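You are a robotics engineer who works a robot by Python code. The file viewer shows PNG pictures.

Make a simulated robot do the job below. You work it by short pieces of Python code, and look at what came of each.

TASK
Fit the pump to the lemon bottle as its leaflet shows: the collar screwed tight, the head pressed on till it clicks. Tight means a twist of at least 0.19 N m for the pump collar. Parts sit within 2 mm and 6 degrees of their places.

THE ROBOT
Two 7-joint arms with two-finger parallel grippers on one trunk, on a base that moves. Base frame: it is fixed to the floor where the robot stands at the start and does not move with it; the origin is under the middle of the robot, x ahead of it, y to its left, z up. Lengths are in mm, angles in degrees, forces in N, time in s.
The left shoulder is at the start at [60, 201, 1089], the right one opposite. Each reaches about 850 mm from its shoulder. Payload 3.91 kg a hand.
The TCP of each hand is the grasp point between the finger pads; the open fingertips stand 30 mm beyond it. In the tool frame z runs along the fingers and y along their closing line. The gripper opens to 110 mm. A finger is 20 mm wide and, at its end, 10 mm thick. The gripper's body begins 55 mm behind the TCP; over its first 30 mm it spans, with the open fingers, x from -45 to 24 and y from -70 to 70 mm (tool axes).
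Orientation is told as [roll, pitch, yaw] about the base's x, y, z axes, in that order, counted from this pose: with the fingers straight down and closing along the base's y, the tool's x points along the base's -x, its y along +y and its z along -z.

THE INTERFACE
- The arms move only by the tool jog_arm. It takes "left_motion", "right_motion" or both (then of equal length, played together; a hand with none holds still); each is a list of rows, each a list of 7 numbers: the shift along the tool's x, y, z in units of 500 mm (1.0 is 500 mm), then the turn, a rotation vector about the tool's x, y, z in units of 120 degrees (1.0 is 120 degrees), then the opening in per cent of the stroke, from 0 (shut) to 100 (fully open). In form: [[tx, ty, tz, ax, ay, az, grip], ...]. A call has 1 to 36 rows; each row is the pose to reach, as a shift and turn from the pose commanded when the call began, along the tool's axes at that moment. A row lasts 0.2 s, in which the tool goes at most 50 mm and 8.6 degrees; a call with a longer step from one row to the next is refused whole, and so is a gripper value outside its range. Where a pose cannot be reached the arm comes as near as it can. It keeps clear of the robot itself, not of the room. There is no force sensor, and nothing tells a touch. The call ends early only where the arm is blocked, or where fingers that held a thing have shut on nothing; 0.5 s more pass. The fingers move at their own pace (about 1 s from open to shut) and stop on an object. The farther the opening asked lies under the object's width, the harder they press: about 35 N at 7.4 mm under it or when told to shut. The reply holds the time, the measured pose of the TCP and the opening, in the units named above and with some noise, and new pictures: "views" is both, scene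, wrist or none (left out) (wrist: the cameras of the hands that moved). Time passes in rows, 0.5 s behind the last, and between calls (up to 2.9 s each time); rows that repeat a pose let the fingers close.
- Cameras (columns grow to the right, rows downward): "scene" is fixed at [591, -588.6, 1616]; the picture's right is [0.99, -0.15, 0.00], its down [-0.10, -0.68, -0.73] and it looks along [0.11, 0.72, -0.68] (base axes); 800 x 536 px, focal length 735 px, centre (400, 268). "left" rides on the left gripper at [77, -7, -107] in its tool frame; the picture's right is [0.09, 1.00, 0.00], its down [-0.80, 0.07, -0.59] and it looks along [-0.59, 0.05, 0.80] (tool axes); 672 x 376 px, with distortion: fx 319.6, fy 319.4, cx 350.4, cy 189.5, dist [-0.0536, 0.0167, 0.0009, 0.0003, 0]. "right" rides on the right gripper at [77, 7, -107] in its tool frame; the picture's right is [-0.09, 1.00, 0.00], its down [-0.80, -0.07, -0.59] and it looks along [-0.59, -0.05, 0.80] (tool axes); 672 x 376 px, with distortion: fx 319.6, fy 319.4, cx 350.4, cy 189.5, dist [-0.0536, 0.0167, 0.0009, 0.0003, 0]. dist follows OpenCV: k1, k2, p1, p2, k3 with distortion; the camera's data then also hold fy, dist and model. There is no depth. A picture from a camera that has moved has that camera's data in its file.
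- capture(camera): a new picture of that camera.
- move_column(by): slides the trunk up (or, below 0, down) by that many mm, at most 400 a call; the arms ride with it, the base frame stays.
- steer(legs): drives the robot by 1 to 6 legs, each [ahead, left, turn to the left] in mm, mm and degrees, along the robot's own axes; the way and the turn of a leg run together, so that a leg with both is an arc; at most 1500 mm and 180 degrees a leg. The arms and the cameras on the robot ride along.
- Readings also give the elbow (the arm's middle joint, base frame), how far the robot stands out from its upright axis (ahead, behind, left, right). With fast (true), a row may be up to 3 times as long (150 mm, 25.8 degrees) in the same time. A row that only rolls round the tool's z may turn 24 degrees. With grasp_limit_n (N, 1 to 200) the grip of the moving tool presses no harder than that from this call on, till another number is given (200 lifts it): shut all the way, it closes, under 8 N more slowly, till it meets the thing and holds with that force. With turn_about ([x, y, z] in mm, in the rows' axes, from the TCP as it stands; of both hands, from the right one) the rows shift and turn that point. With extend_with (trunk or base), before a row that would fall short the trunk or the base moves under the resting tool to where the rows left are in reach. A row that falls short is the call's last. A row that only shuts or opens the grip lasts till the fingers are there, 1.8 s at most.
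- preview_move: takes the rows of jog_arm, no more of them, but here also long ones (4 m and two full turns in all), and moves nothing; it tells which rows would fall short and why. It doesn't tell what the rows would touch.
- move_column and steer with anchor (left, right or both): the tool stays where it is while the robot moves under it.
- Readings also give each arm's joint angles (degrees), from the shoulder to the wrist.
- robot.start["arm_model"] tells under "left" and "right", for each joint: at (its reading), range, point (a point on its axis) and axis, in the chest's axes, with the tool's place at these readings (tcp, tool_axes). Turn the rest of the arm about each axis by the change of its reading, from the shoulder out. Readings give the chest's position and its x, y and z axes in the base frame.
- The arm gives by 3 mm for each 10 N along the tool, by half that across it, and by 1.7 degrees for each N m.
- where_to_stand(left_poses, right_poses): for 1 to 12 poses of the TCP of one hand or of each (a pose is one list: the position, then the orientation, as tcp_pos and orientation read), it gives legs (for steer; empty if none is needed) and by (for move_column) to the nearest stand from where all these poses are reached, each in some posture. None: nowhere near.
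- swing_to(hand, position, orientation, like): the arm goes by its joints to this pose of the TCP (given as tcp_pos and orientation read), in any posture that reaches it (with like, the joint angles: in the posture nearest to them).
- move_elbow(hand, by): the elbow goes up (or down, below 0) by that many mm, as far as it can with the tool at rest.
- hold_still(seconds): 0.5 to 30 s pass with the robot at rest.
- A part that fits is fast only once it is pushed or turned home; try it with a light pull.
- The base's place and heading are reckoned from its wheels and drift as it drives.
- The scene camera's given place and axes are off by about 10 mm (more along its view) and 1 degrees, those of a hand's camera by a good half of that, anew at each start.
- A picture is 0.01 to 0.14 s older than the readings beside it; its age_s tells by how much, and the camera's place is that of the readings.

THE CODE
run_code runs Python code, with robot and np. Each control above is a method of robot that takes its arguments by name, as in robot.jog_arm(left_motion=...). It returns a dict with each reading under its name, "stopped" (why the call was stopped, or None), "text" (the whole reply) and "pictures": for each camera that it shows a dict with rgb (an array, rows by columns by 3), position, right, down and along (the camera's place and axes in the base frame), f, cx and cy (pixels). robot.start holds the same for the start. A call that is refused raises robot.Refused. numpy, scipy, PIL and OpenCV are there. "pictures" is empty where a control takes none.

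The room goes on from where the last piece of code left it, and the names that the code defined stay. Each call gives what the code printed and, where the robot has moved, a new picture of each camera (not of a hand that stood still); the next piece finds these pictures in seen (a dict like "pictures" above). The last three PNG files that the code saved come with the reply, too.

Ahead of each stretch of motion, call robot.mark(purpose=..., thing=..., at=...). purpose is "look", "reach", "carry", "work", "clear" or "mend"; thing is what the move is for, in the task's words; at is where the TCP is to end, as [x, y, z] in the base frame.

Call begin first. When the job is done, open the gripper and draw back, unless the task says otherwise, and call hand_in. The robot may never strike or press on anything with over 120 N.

Request:
begin()

```text
The code runs in /workdir/runs/start0.
time: 0.0
left_tcp_pos: [389.5, 218.6, 1175.8]
left_orientation: [0.0, 0.1, 0.0]
left_finger_gap: 110.0
left_joint angles: [-14.1, 5.2, 0.4, 95.0, -19.5, 85.3, 17.1]
left_elbow: [90.3, 311.1, 1406.6]
right_tcp_pos: [405.8, -182.4, 1176.9]
right_orientation: [0.0, 0.0, -0.1]
right_finger_gap: 110.1
right_joint angles: [-7.9, 10.2, 12.9, 91.7, -21.0, 86.0, 23.7]
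right_elbow: [123.0, -305.1, 1402.4]
trunk travel left (down, up): [-533.0, 57.0]
robot x, y, heading: [-2.5, 0.7, -0.1]
stands out: [455.0, 287.0, 380.0, 381.0]
chest position: [2.4, 0.3, 1089.4]
chest axes: [[1.0, 0.0, -0.0013], [0.0, 1.0, -0.0001], [0.0013, 0.0001, 1.0]]
at 0 s; pictures: scene, right, left
```

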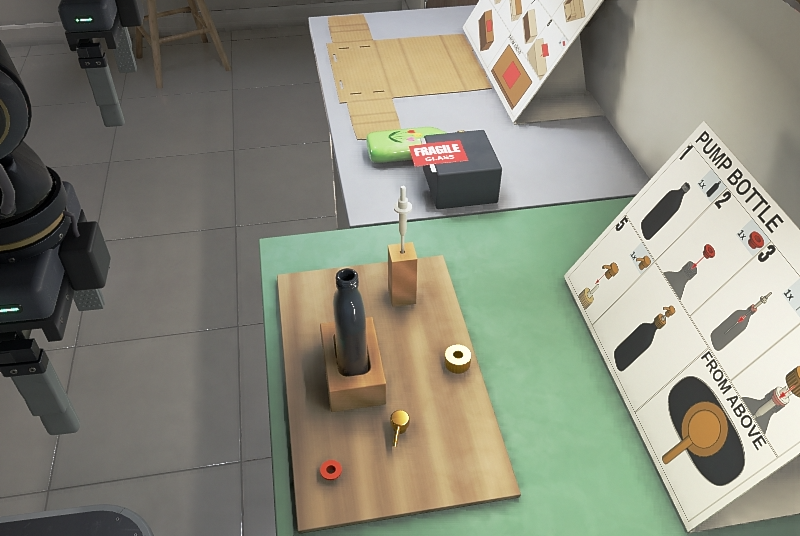

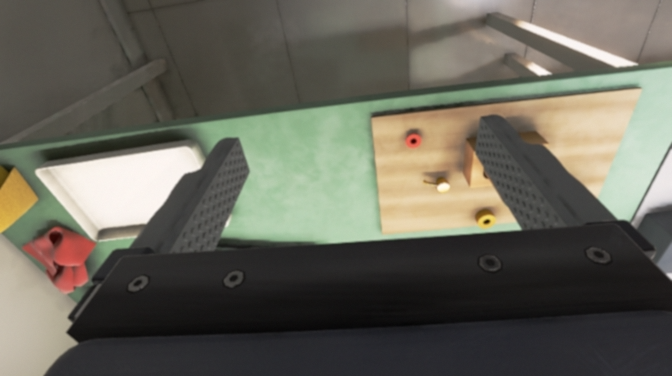

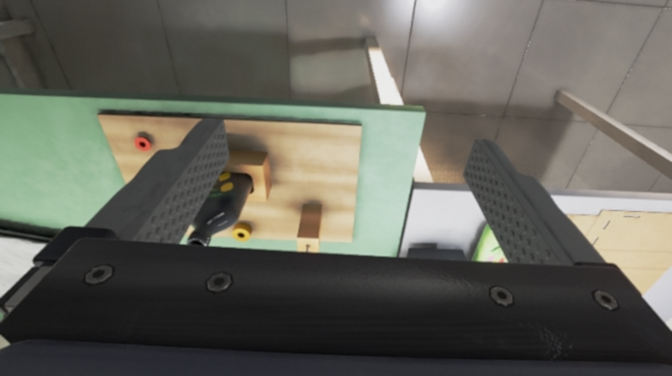

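```python
from PIL import Image
import cv2, json
print(robot.start.keys())
print(robot.start['text'])
P=robot.start['pictures']
for k,v in P.items():
    print(k,{a:(b if a!='rgb' else b.shape) for a,b in v.items()})
print(json.dumps(robot.start['arm_model'],default=str))
def crop(p,box,s,name):
    im=Image.fromarray(p['rgb'] if isinstance(p,dict) else p).crop(box)
    im=im.resize((int(im.width*s),int(im.height*s)),Image.LANCZOS); im.save(name)
crop(P['scene'],(550,110,800,536),3.5,'leaf.png')
crop(P['scene'],(290,170,510,500),4,'parts.png')
```

```text
dict_keys(['stopped', 'text', 'time', 'left_tcp_pos', 'left_orientation', 'left_finger_gap', 'left_joint angles', 'left_elbow', 'right_tcp_pos', 'right_orientation', 'right_finger_gap', 'right_joint angles', 'right_elbow', 'trunk travel left (down, up)', 'robot x, y, heading', 'stands out', 'chest position', 'chest axes', 'pictures', 'arm_model'])
time: 0.0
left_tcp_pos: [389.5, 218.6, 1175.8]
left_orientation: [0.0, 0.1, 0.0]
left_finger_gap: 110.0
left_joint angles: [-14.1, 5.2, 0.4, 95.0, -19.5, 85.3, 17.1]
left_elbow: [90.3, 311.1, 1406.6]
right_tcp_pos: [405.8, -182.4, 1176.9]
right_orientation: [0.0, 0.0, -0.1]
right_finger_gap: 110.1
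right_joint angles: [-7.9, 10.2, 12.9, 91.7, -21.0, 86.0, 23.7]
right_elbow: [123.0, -305.1, 1402.4]
trunk travel left (down, up): [-533.0, 57.0]
robot x, y, heading: [-2.5, 0.7, -0.1]
stands out: [455.0, 287.0, 380.0, 381.0]
chest position: [2.4, 0.3, 1089.4]
chest axes: [[1.0, 0.0, -0.0013], [0.0, 1.0, -0.0001], [0.0013, 0.0001, 1.0]]
scene {'position': array([ 591. , -588.6, 1616. ]), 'right': array([ 0.9893, -0.1457,  0.    ]), 'down': array([-0.0996, -0.6761, -0.7301]), 'along': array([ 0.1064,  0.7223, -0.6834]), 'f': 735.0, 'cx': 400.0, 'cy': 268.0, 'age_s': 0.119, 'rgb': (536, 800, 3)}
right {'position': array([ 329.7, -174.6, 1283.3]), 'right': array([ 8.90e-02,  9.96e-01, -4.00e-04]), 'down': array([ 0.801 , -0.0714,  0.5945]), 'along': array([ 0.5921, -0.0533, -0.8041]), 'f': 319.6, 'cx': 350.4, 'cy': 189.5, 'fy': 319.4, 'dist': array([-0.0536,  0.0167,  0.0009,  0.0003,  0.    ]), 'model': 'radial', 'age_s': 0.113, 'rgb': (376, 672, 3)}
left {'position': array([ 310.4,  211.6, 1282.8]), 'right': array([-9.070e-02,  9.959e-01,  2.000e-04]), 'down': array([0.8016, 0.0729, 0.5933]), 'along': array([ 0.5909,  0.054 , -0.805 ]), 'f': 319.6, 'cx': 350.4, 'cy': 189.5, 'fy': 319.4, 'dist': array([-0.0536,  0.0167,  0.0009,  0.0003,  0.    ]), 'model': 'radial', 'age_s': 0.108, 'rgb': (376, 672, 3)}
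{"left": {"at": [-14.11, 5.17, 0.45, 94.99, -19.5, 85.35, 17.09], "range": [[-129.0, 129.0], [-84.0, 118.0], [-147.0, 147.0], [2.0, 152.0], [-164.0, 164.0], [-115.0, 115.0], [-172.0, 172.0]], "point": [[58.7, 146.2, -150.9], [58.5, 201.3, 0.3], [67.3, 233.9, 96.0], [87.7, 309.8, 319.1], [182.8, 280.5, 311.2], [384.9, 218.4, 294.3], [385.0, 218.4, 224.3]], "axis": [[-0.0013, 0.3428, 0.9394], [0.2442, 0.9111, -0.3322], [-0.0861, -0.3208, -0.9432], [0.2517, 0.909, -0.3322], [-0.9528, 0.2929, 0.0797], [0.2939, 0.9558, 0.0006], [-0.0016, -0.0001, 1.0]], "slides": [false, false, false, false, false, false, false], "tcp": [385.3, 218.4, 89.3], "tool_axes": [[-1.0, 0.0, -0.0016], [0.0, 1.0, 0.0001], [0.0016, 0.0001, -1.0]]}, "right": {"at": [-7.88, 10.19, 12.89, 91.67, -21.01, 86.04, 23.66], "range": [[-129.0, 129.0], [-84.0, 118.0], [-147.0, 147.0], [2.0, 152.0], [-164.0, 164.0], [-115.0, 115.0], [-172.0, 172.0]], "point": [[58.7, -146.3, -150.9], [58.5, -201.5, 0.3], [76.2, -233.4, 94.9], [117.4, -307.9, 315.7], [208.6, -268.0, 309.0], [402.6, -183.3, 294.7], [402.8, -183.2, 224.7]], "axis": [[0.0013, 0.343, -0.9394], [-0.1375, 0.9305, 0.3395], [0.174, -0.3148, 0.9331], [-0.3516, 0.8652, 0.3574], [0.9144, 0.3993, -0.0671], [-0.4002, 0.9164, -0.0003], [0.0019, 0.0005, -1.0]], "slides": [false, false, false, false, false, false, false], "tcp": [403.0, -183.2, 89.7], "tool_axes": [[-1.0, 0.0011, -0.0019], [0.0011, 1.0, 0.0005], [0.0019, 0.0005, -1.0]]}}
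at 0 s; pictures: leaf.png, parts.png
```

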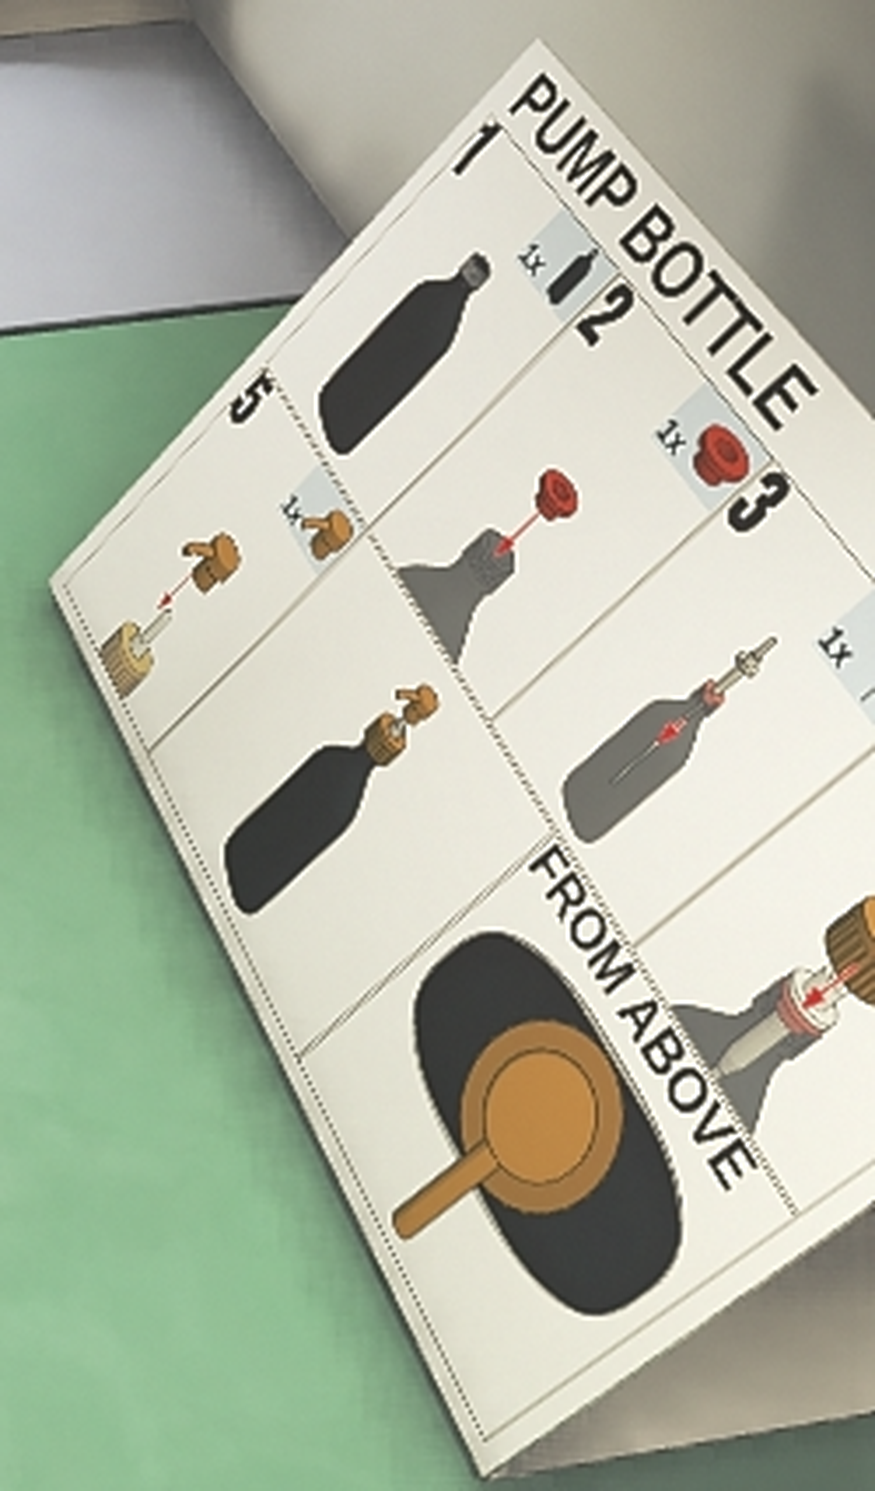

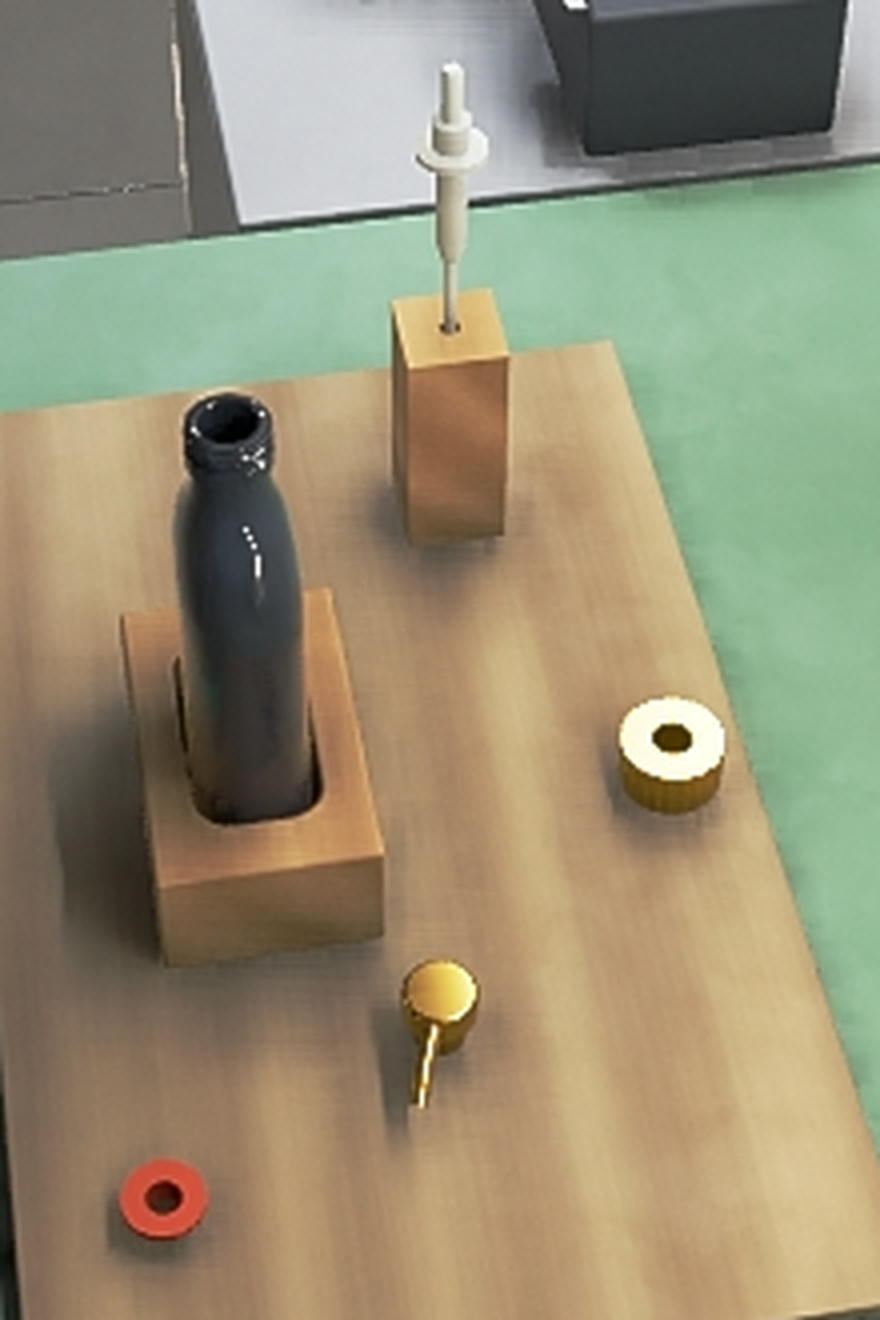

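```python
def avg(cam,n=8):
    ps=[robot.capture(camera=cam)['pictures'][cam] for _ in range(n)]
    p=dict(ps[-1]); p['rgb']=np.mean([q['rgb'].astype(float) for q in ps],0).round().astype(np.uint8)
    for k in ('position','right','down','along'): p[k]=np.mean([q[k] for q in ps],0)
    return p
S0=avg('scene'); L0=avg('left'); R0=avg('right')
def ray(p,u,v):
    if 'dist' in p:
        K=np.array([[p['f'],0,p['cx']],[0,p['fy'],p['cy']],[0,0,1]])
        x,y=cv2.undistortPointsIter(np.array([[[u,v]]],float),K,np.array(p['dist']),None,None,(3,100,1e-9))[0,0]
    else: x,y=(u-p['cx'])/p['f'],(v-p['cy'])/p['f']
    d=p['right']*x+p['down']*y+p['along']
    return np.array(p['position']),d/np.linalg.norm(d)
def proj(p,X):
    X=np.atleast_2d(X)-p['position']
    z=X@p['along']; x=X@p['right']/z; y=X@p['down']/z
    if 'dist' in p:
        k1,k2,p1,p2,k3=p['dist']; r2=x*x+y*y; c=1+k1*r2+k2*r2**2+k3*r2**3
        x,y=x*c+2*p1*x*y+p2*(r2+2*x*x), y*c+p1*(r2+2*y*y)+2*p2*x*y
    return np.squeeze(np.c_[x*p['f']+p['cx'],y*p.get('fy',p['f'])+p['cy']])
def onz(p,u,v,z):
    o,d=ray(p,u,v); return o+d*(z-o[2])/d[2]
def tri(obs):
    A=np.zeros((3,3));b=np.zeros(3);rs=[ray(*o) for o in obs]
    for o,d in rs:
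        M=np.eye(3)-np.outer(d,d);A+=M;b+=M@o
    X=np.linalg.solve(A,b)
    return X,[round(float(np.linalg.norm(np.cross(X-o,d))),2) for o,d in rs]
np.set_printoptions(precision=2,suppress=True)
print(robot.capture(camera='scene')['text'])
crop(L0,(80,90,400,270),4,'l.png')
crop(R0,(350,70,670,250),4,'r.png')
crop(S0,(250,170,550,536),3.5,'s.png')
```

```text
taken
at 0 s; pictures: l.png, r.png, s.png
```

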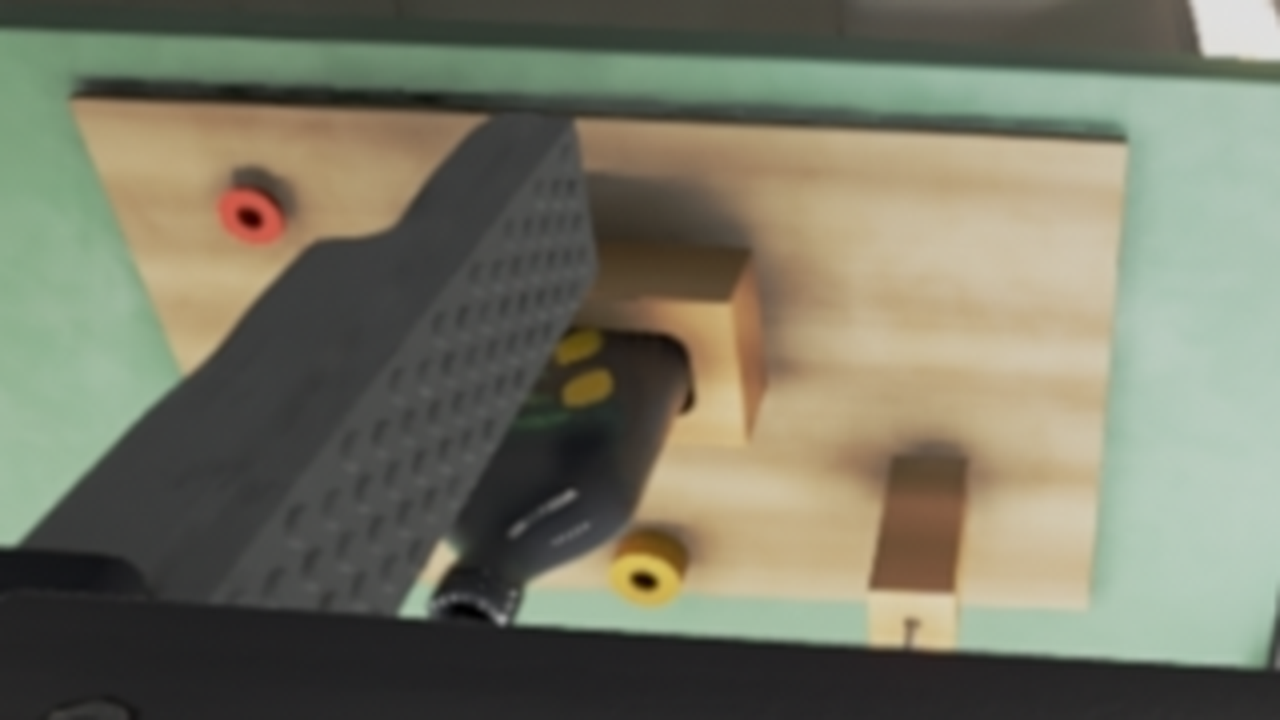

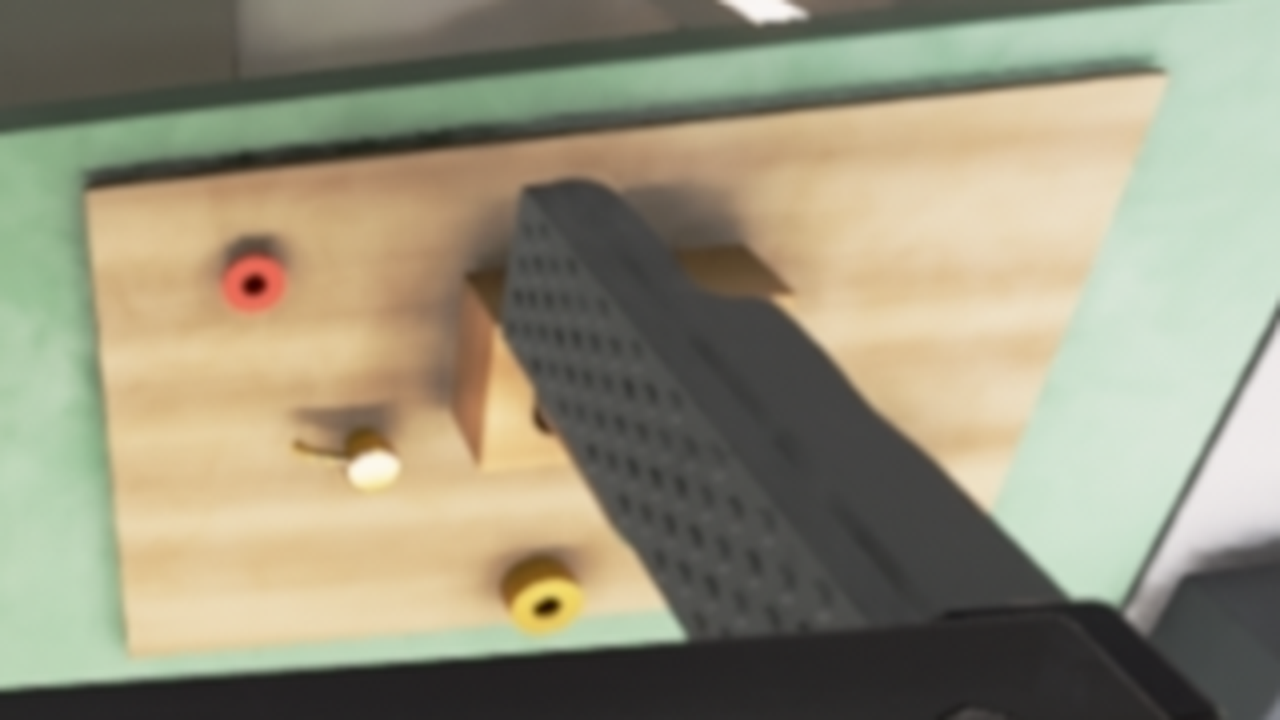

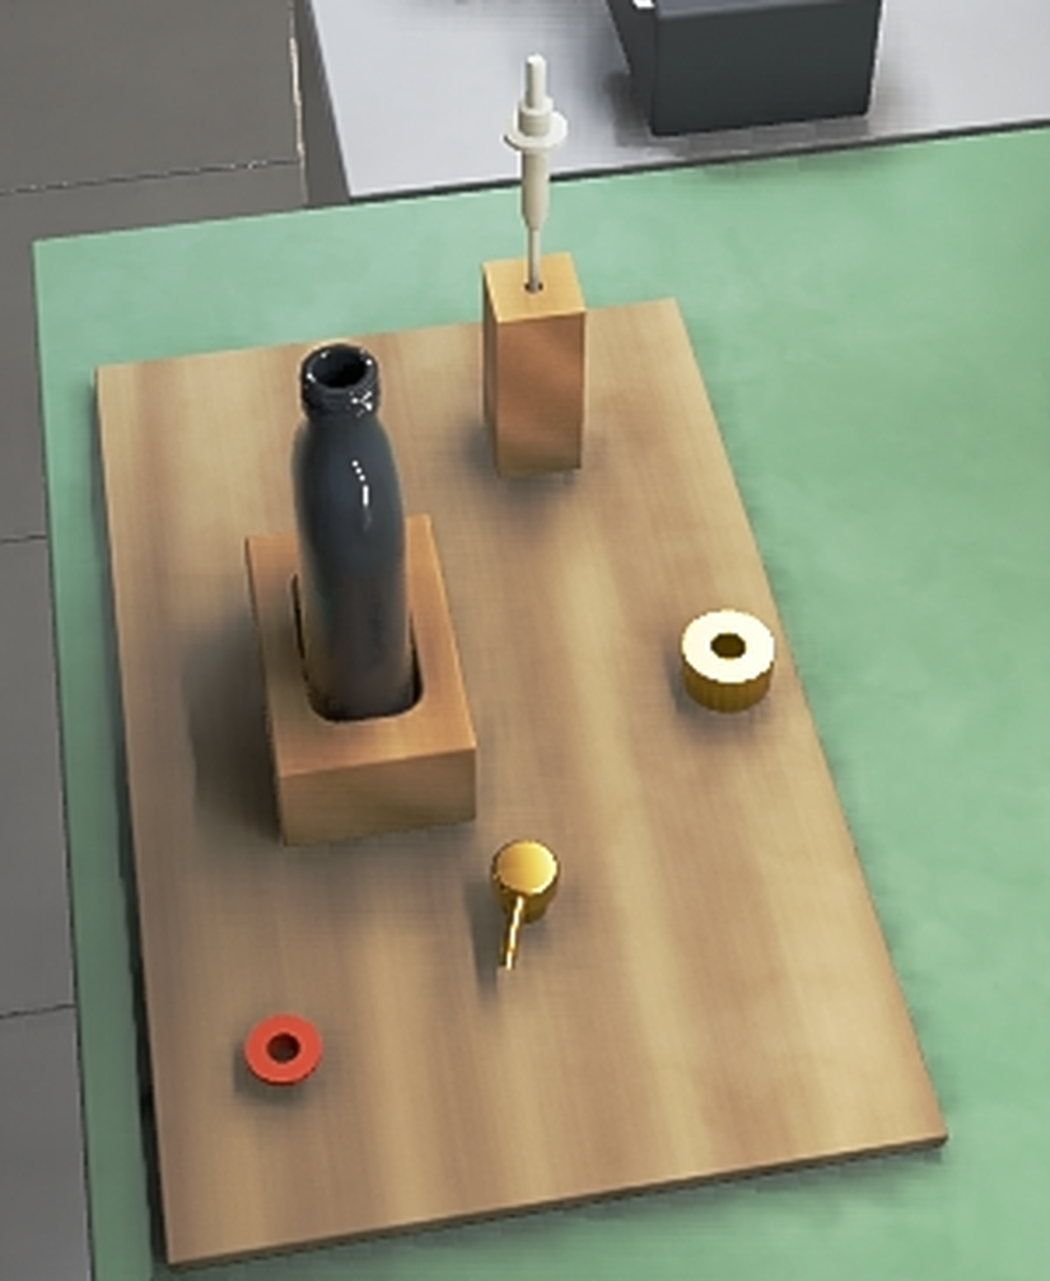

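```python
s=lambda u,v:(S0,250+u/3.5,170+v/3.5)
l=lambda u,v:(L0,80+u/4,90+v/4)
r=lambda u,v:(R0,350+u/4,70+v/4)
OBS0={'b_nl':[s(97,368),l(1127,142),r(1167,72)],'b_fl':[s(674,298),l(1088,607)],'b_fr':[s(946,1135),r(130,657)],'b_nr':[s(168,1263),l(72,97),r(87,189)],
'gasket':[s(283,1048),l(250,216),r(254,284)],'collar':[s(728,645),l(644,579),r(546,605)],'head':[s(526,866),r(374,467)],'bottle':[s(339,369),l(470,612)],'stand':[s(534,286),l(911,625)],
'h_nl':[s(246,540),l(731,301)],'h_fl':[s(429,516),l(748,444)],'h_fr':[s(476,748),r(482,468)],'st_nl':[s(483,264),l(956,593)],'st_nr':[s(497,320),l(869,589)]}
for k,o in OBS0.items():
    print(k,*tri(o), tri(o[1:]) if len(o)==3 else '')
# leaflet
A=onz(S0,564,277,800);B=onz(S0,688,532,800);print(A,B)
```

```text
b_nl [521.32 249.2  826.28] [6.27, 0.67, 5.74] (array([522.12, 248.91, 819.71]), [1.86, 1.86])
b_fl [782.03 259.99 826.39] [4.98, 4.98] 
b_fr [ 803.48 -150.27  804.44] [0.19, 0.19] 
b_nr [ 535.91 -163.54  820.68] [3.19, 2.78, 3.71] (array([ 533.75, -160.08,  827.09]), [1.68, 1.68])
gasket [577.77 -98.73 832.76] [1.63, 2.25, 3.18] (array([574.96, -97.13, 837.32]), [1.95, 1.95])
collar [760.14  44.17 840.99] [5.26, 3.43, 6.27] (array([752.43,  43.  , 845.39]), [3.55, 3.55])
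head [671.52 -40.07 832.77] [1.92, 1.92] 
bottle [ 618.05   48.61 1006.06] [3.82, 3.82] 
stand [705.49 178.58 917.08] [3.97, 3.97] 
h_nl [581.18 102.48 870.21] [1.54, 1.54] 
h_fl [653.   104.64 869.2 ] [2.56, 2.56] 
h_fr [658.65  -1.5  855.63] [1.82, 1.82] 
st_nl [686.91 196.52 915.58] [4.12, 4.12] 
st_nr [687.65 161.45 916.06] [4.29, 4.29] 
[975.14 214.64 800.  ] [ 986.44 -224.14  800.  ]
at 0 s; pictures: none, as the robot has not moved
```

```python
A=onz(S0,564,277,808);B=onz(S0,688,532,808)
e1=(B-A)/np.linalg.norm(B-A)
o,d=ray(S0,703.5,121.5); t=((A-o)@e1)/(d@e1); C=o+d*t
print(A,B,C,np.linalg.norm(B-A),np.linalg.norm(C-A))
W=np.linalg.norm(B-A);H=np.linalg.norm(C-A);sc=3.5
src=proj(S0,np.array([C,C+B-A,B,A]))-0.5
M=cv2.getPerspectiveTransform(src.astype(np.float32),np.float32([[0,0],[W*sc,0],[W*sc,H*sc],[0,H*sc]]))
Image.fromarray(cv2.warpPerspective(S0['rgb'],M,(int(W*sc),int(H*sc)),flags=cv2.INTER_LANCZOS4)).save('leaf.png')
crop(S0,(0,0,200,460),3,'s.png')
```

```text
[971.37 206.76 808.  ] [ 982.57 -227.71  808.  ] [1127.43  210.78 1076.44] 434.6174595732828 310.5364307725336
at 0 s; pictures: leaf.png, s.png
```

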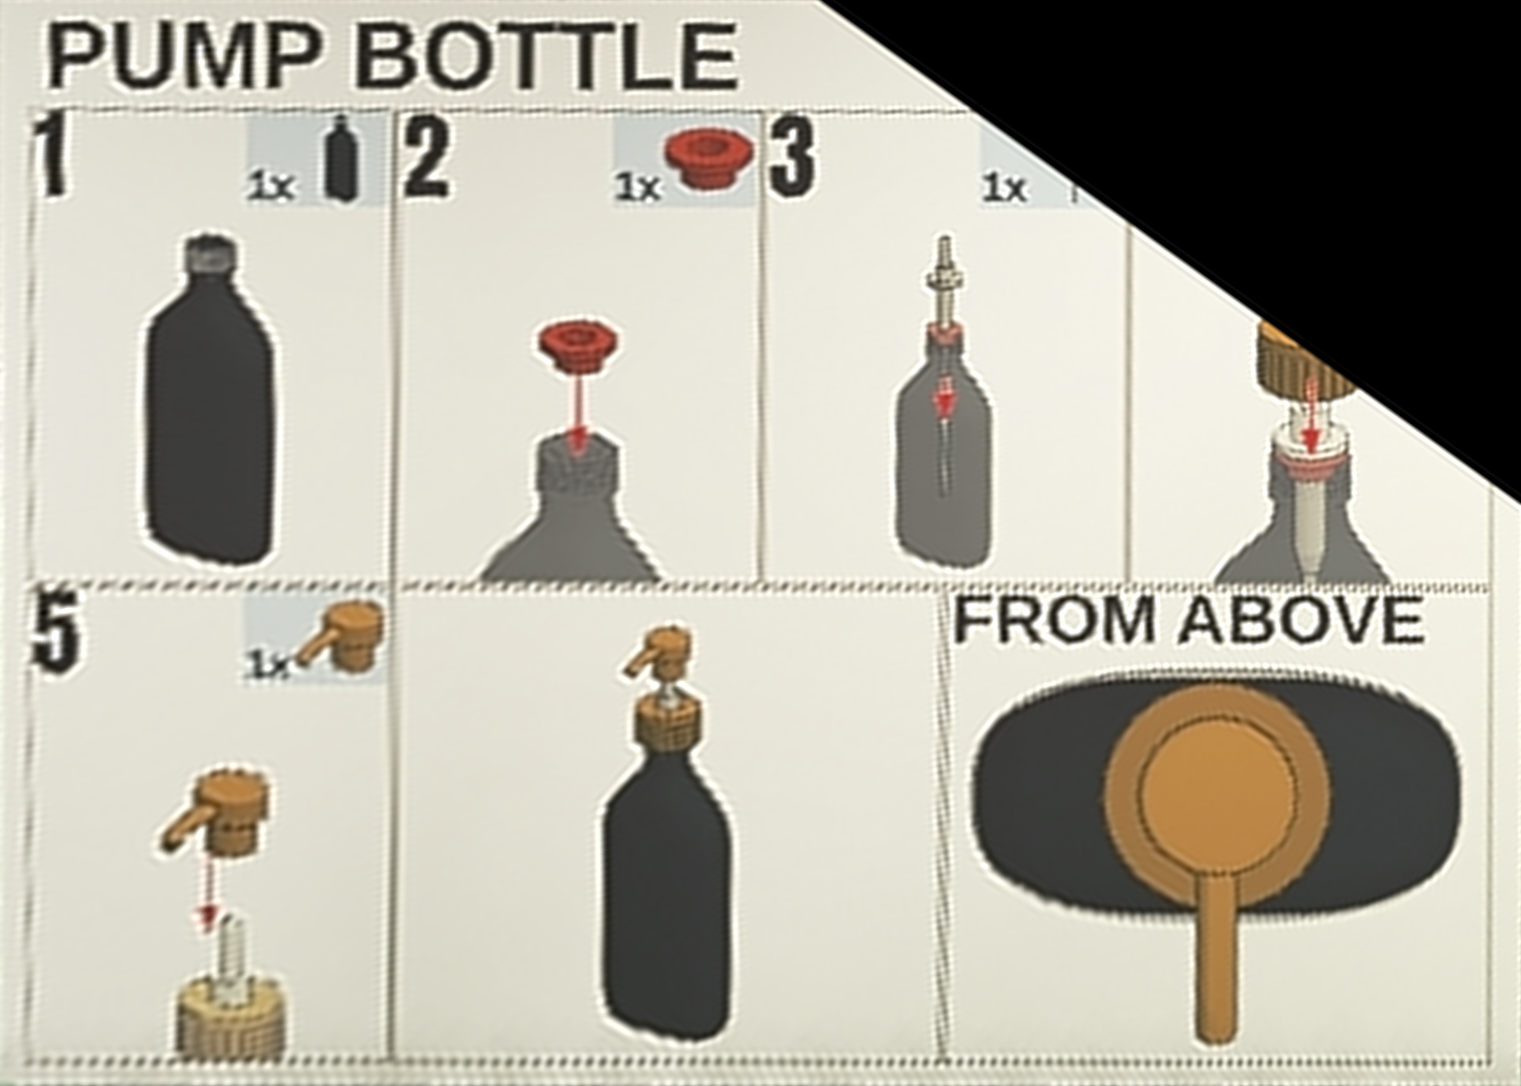

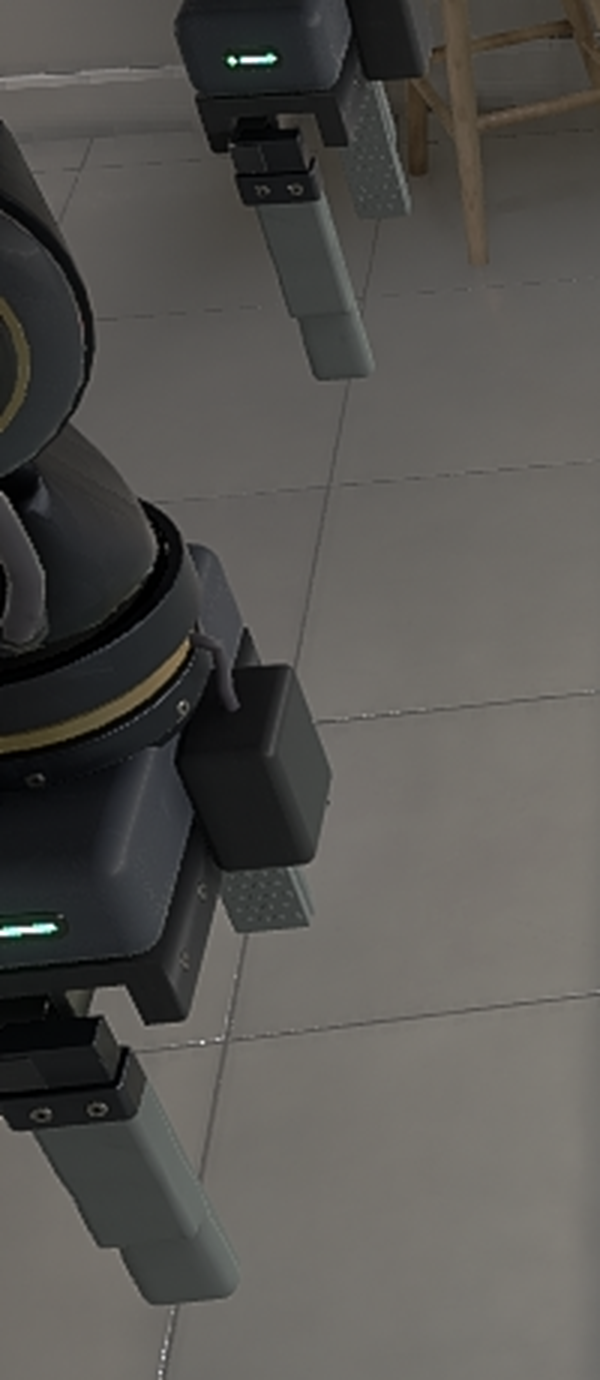

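```python
from scipy.spatial.transform import Rotation as Rot
from PIL import ImageDraw
RB=np.diag([-1.,1,-1])
def R_of(o): return Rot.from_euler('xyz',o,degrees=True).as_matrix()@RB
def o_of(R): return Rot.from_matrix(R@RB).as_euler('xyz',degrees=True)
st=robot.start
def show(p,box,sc,name,pts=(),lines=(),grid=0):
    im=Image.fromarray(p['rgb']).crop(box); im=im.resize((int(im.width*sc),int(im.height*sc)),Image.BICUBIC)
    d=ImageDraw.Draw(im)
    f=lambda q:((q[0]-box[0])*sc,(q[1]-box[1])*sc)
    for q in pts:
        x,y=f(q); d.line([x-5,y,x+5,y],fill=(0,255,255)); d.line([x,y-5,x,y+5],fill=(0,255,255))
    for L in lines: d.line([f(q) for q in L],fill=(0,255,0))
    if name: im.save(name)
    return im
def fingers(pos,R,gap):
    out=[]
    for sg in (-1,1):
        y=sg*gap/2
        out.append(np.array([[10,y,-30],[10,y,30],[-10,y,30],[-10,y,-30]])@R.T+pos)
        out.append(np.array([[10,y,30],[10,y+sg*10,30],[-10,y+sg*10,30],[-10,y,30]])@R.T+pos)
    return out
for h,p in (('left',L0),('right',R0)):
    pos=np.array(st[h+'_tcp_pos']);R=R_of(st[h+'_orientation'])
    print(h,R.T@(p['position']-pos),np.round(R.T@np.c_[p['right'],p['down'],p['along']],4).T.tolist())
    show(p,(130,90,580,270),3.4,h+'.png',lines=[proj(p,L) for L in fingers(pos,R,110)])
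ls=[]
for h in ('left','right'): ls+=[proj(S0,L) for L in fingers(np.array(st[h+'_tcp_pos']),R_of(st[h+'_orientation']),110)]
show(S0,(0,0,200,460),3,'s.png',lines=ls)
print(robot.where_to_stand(left_poses=[[705,178,1030,0,0,0],[705,178,1200,0,0,0],[618,48,1225,0,0,0],[757,44,855,0,0,0],[618,48,1030,0,0,90],[618,48,1030,0,0,-90]],right_poses=[[577,-98,855,0,0,0],[618,48,1040,0,0,0],[671,-40,860,0,0,70],[618,48,1090,0,0,0]]))
for z in (0,200,300,400): print(z,onz(S0,152,530,z))
print(onz(S0,260,239,808),onz(S0,276,535,808))
```

```text
left [  79.29   -7.   -106.86] [[0.0907, 0.9959, -0.0], [-0.8006, 0.0729, -0.5947], [-0.5923, 0.054, 0.804]]
right [  76.11    7.67 -106.4 ] [[-0.0873, 0.9962, 0.0004], [-0.8011, -0.07, -0.5945], [-0.5922, -0.0523, 0.8041]]
{'stopped': None, 'text': 'legs: [[225.0, 0.0, 0.0]]\nby: 0.0', 'legs': [[225.0, 0.0, 0.0]], 'by': 0.0, 'pictures': {}}
0 [140.77 319.8    0.  ]
200 [196.49 207.38 200.  ]
300 [224.35 151.16 300.  ]
400 [252.21  94.95 400.  ]
[494.59 370.16 808.  ] [ 508.65 -161.63  808.  ]
at 0 s; pictures: scene, left.png, right.png, s.png
```

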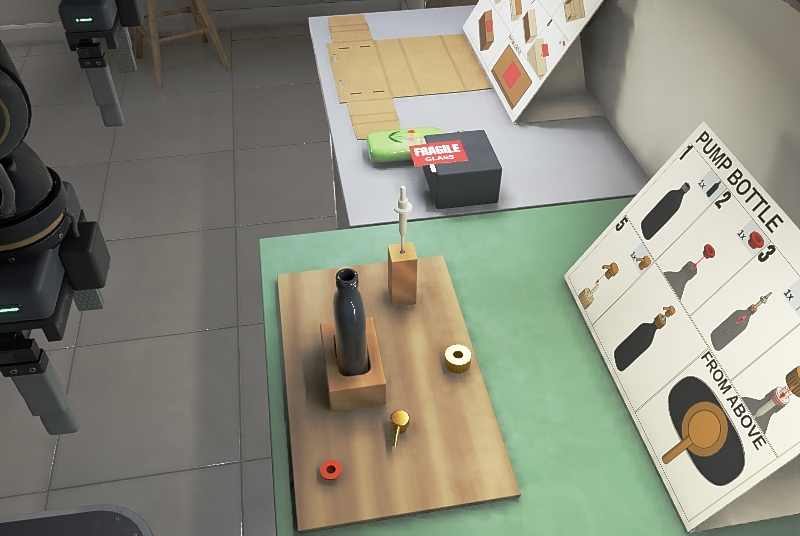

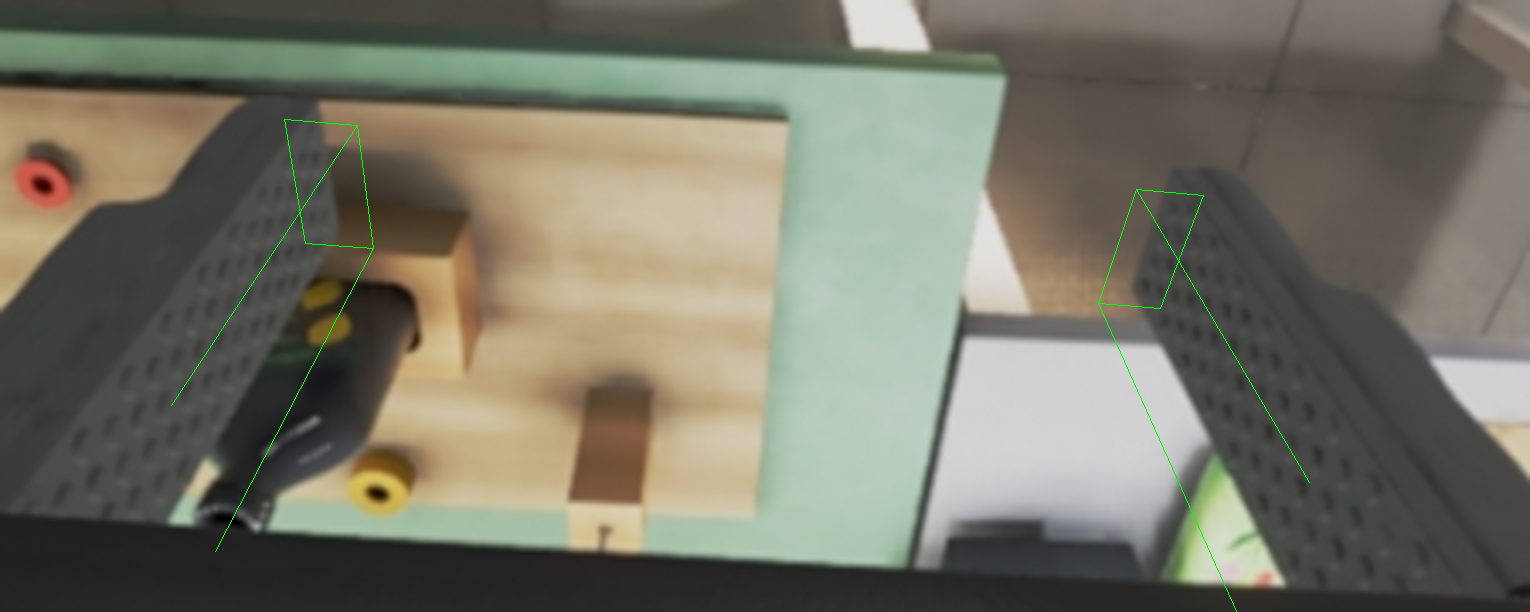

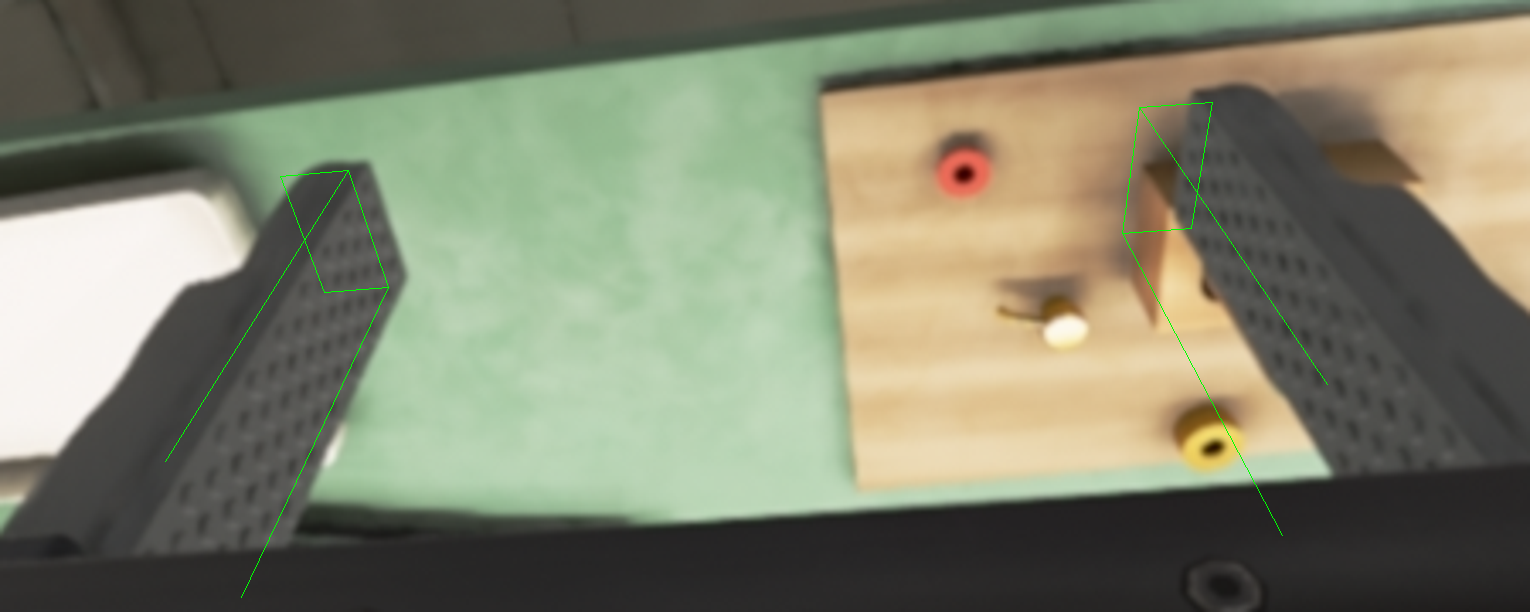

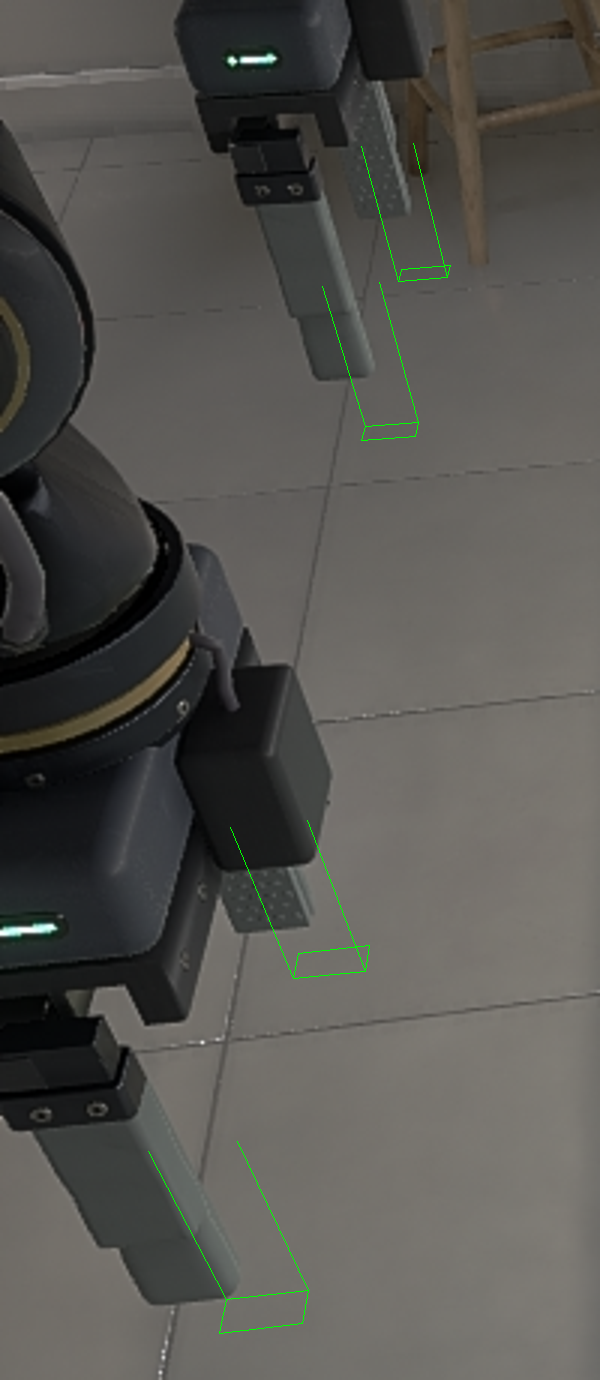

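```python
for c in ('left','right'):
    qs=[robot.capture(camera=c) for _ in range(5)]
    print(qs[0].keys())
    for q in qs: p=q['pictures'][c]; print(c,p['position'],p['along']*100,p['right']*100,p['rgb'][100,100])
show(L0,(0,90,672,376),2.4,'left.png')
show(R0,(0,90,672,376),2.4,'right.png')
a=show(S0,(90,40,150,135),10,None);b=show(S0,(20,280,120,440),7,None)
im=Image.new('RGB',(1300,1120));im.paste(a,(0,0));im.paste(b,(600,0));im.save('s.png')
```

```text
dict_keys(['stopped', 'text', 'taken', 'pictures'])
left [ 310.4  211.6 1282.8] [ 59.09   5.4  -80.5 ] [-9.07 99.59  0.02] [123 158 124]
left [ 310.4  211.6 1282.8] [ 59.09   5.4  -80.5 ] [-9.07 99.59  0.02] [119 153 120]
left [ 310.4  211.6 1282.8] [ 59.09   5.4  -80.5 ] [-9.07 99.59  0.02] [120 156 122]
left [ 310.4  211.6 1282.8] [ 59.09   5.4  -80.5 ] [-9.07 99.59  0.02] [124 157 124]
left [ 310.4  211.6 1282.8] [ 59.09   5.4  -80.5 ] [-9.07 99.59  0.02] [118 152 120]
dict_keys(['stopped', 'text', 'taken', 'pictures'])
right [ 329.7 -174.6 1283.3] [ 59.21  -5.33 -80.41] [ 8.9  99.6  -0.04] [86 84 75]
right [ 329.7 -174.6 1283.3] [ 59.21  -5.33 -80.41] [ 8.9  99.6  -0.04] [87 85 77]
right [ 329.7 -174.6 1283.3] [ 59.21  -5.33 -80.41] [ 8.9  99.6  -0.04] [90 87 79]
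right [ 329.7 -174.6 1283.3] [ 59.21  -5.33 -80.41] [ 8.9  99.6  -0.04] [85 81 73]
right [ 329.7 -174.6 1283.3] [ 59.21  -5.33 -80.41] [ 8.9  99.6  -0.04] [82 79 71]
at 0 s; pictures: left.png, right.png, s.png
```

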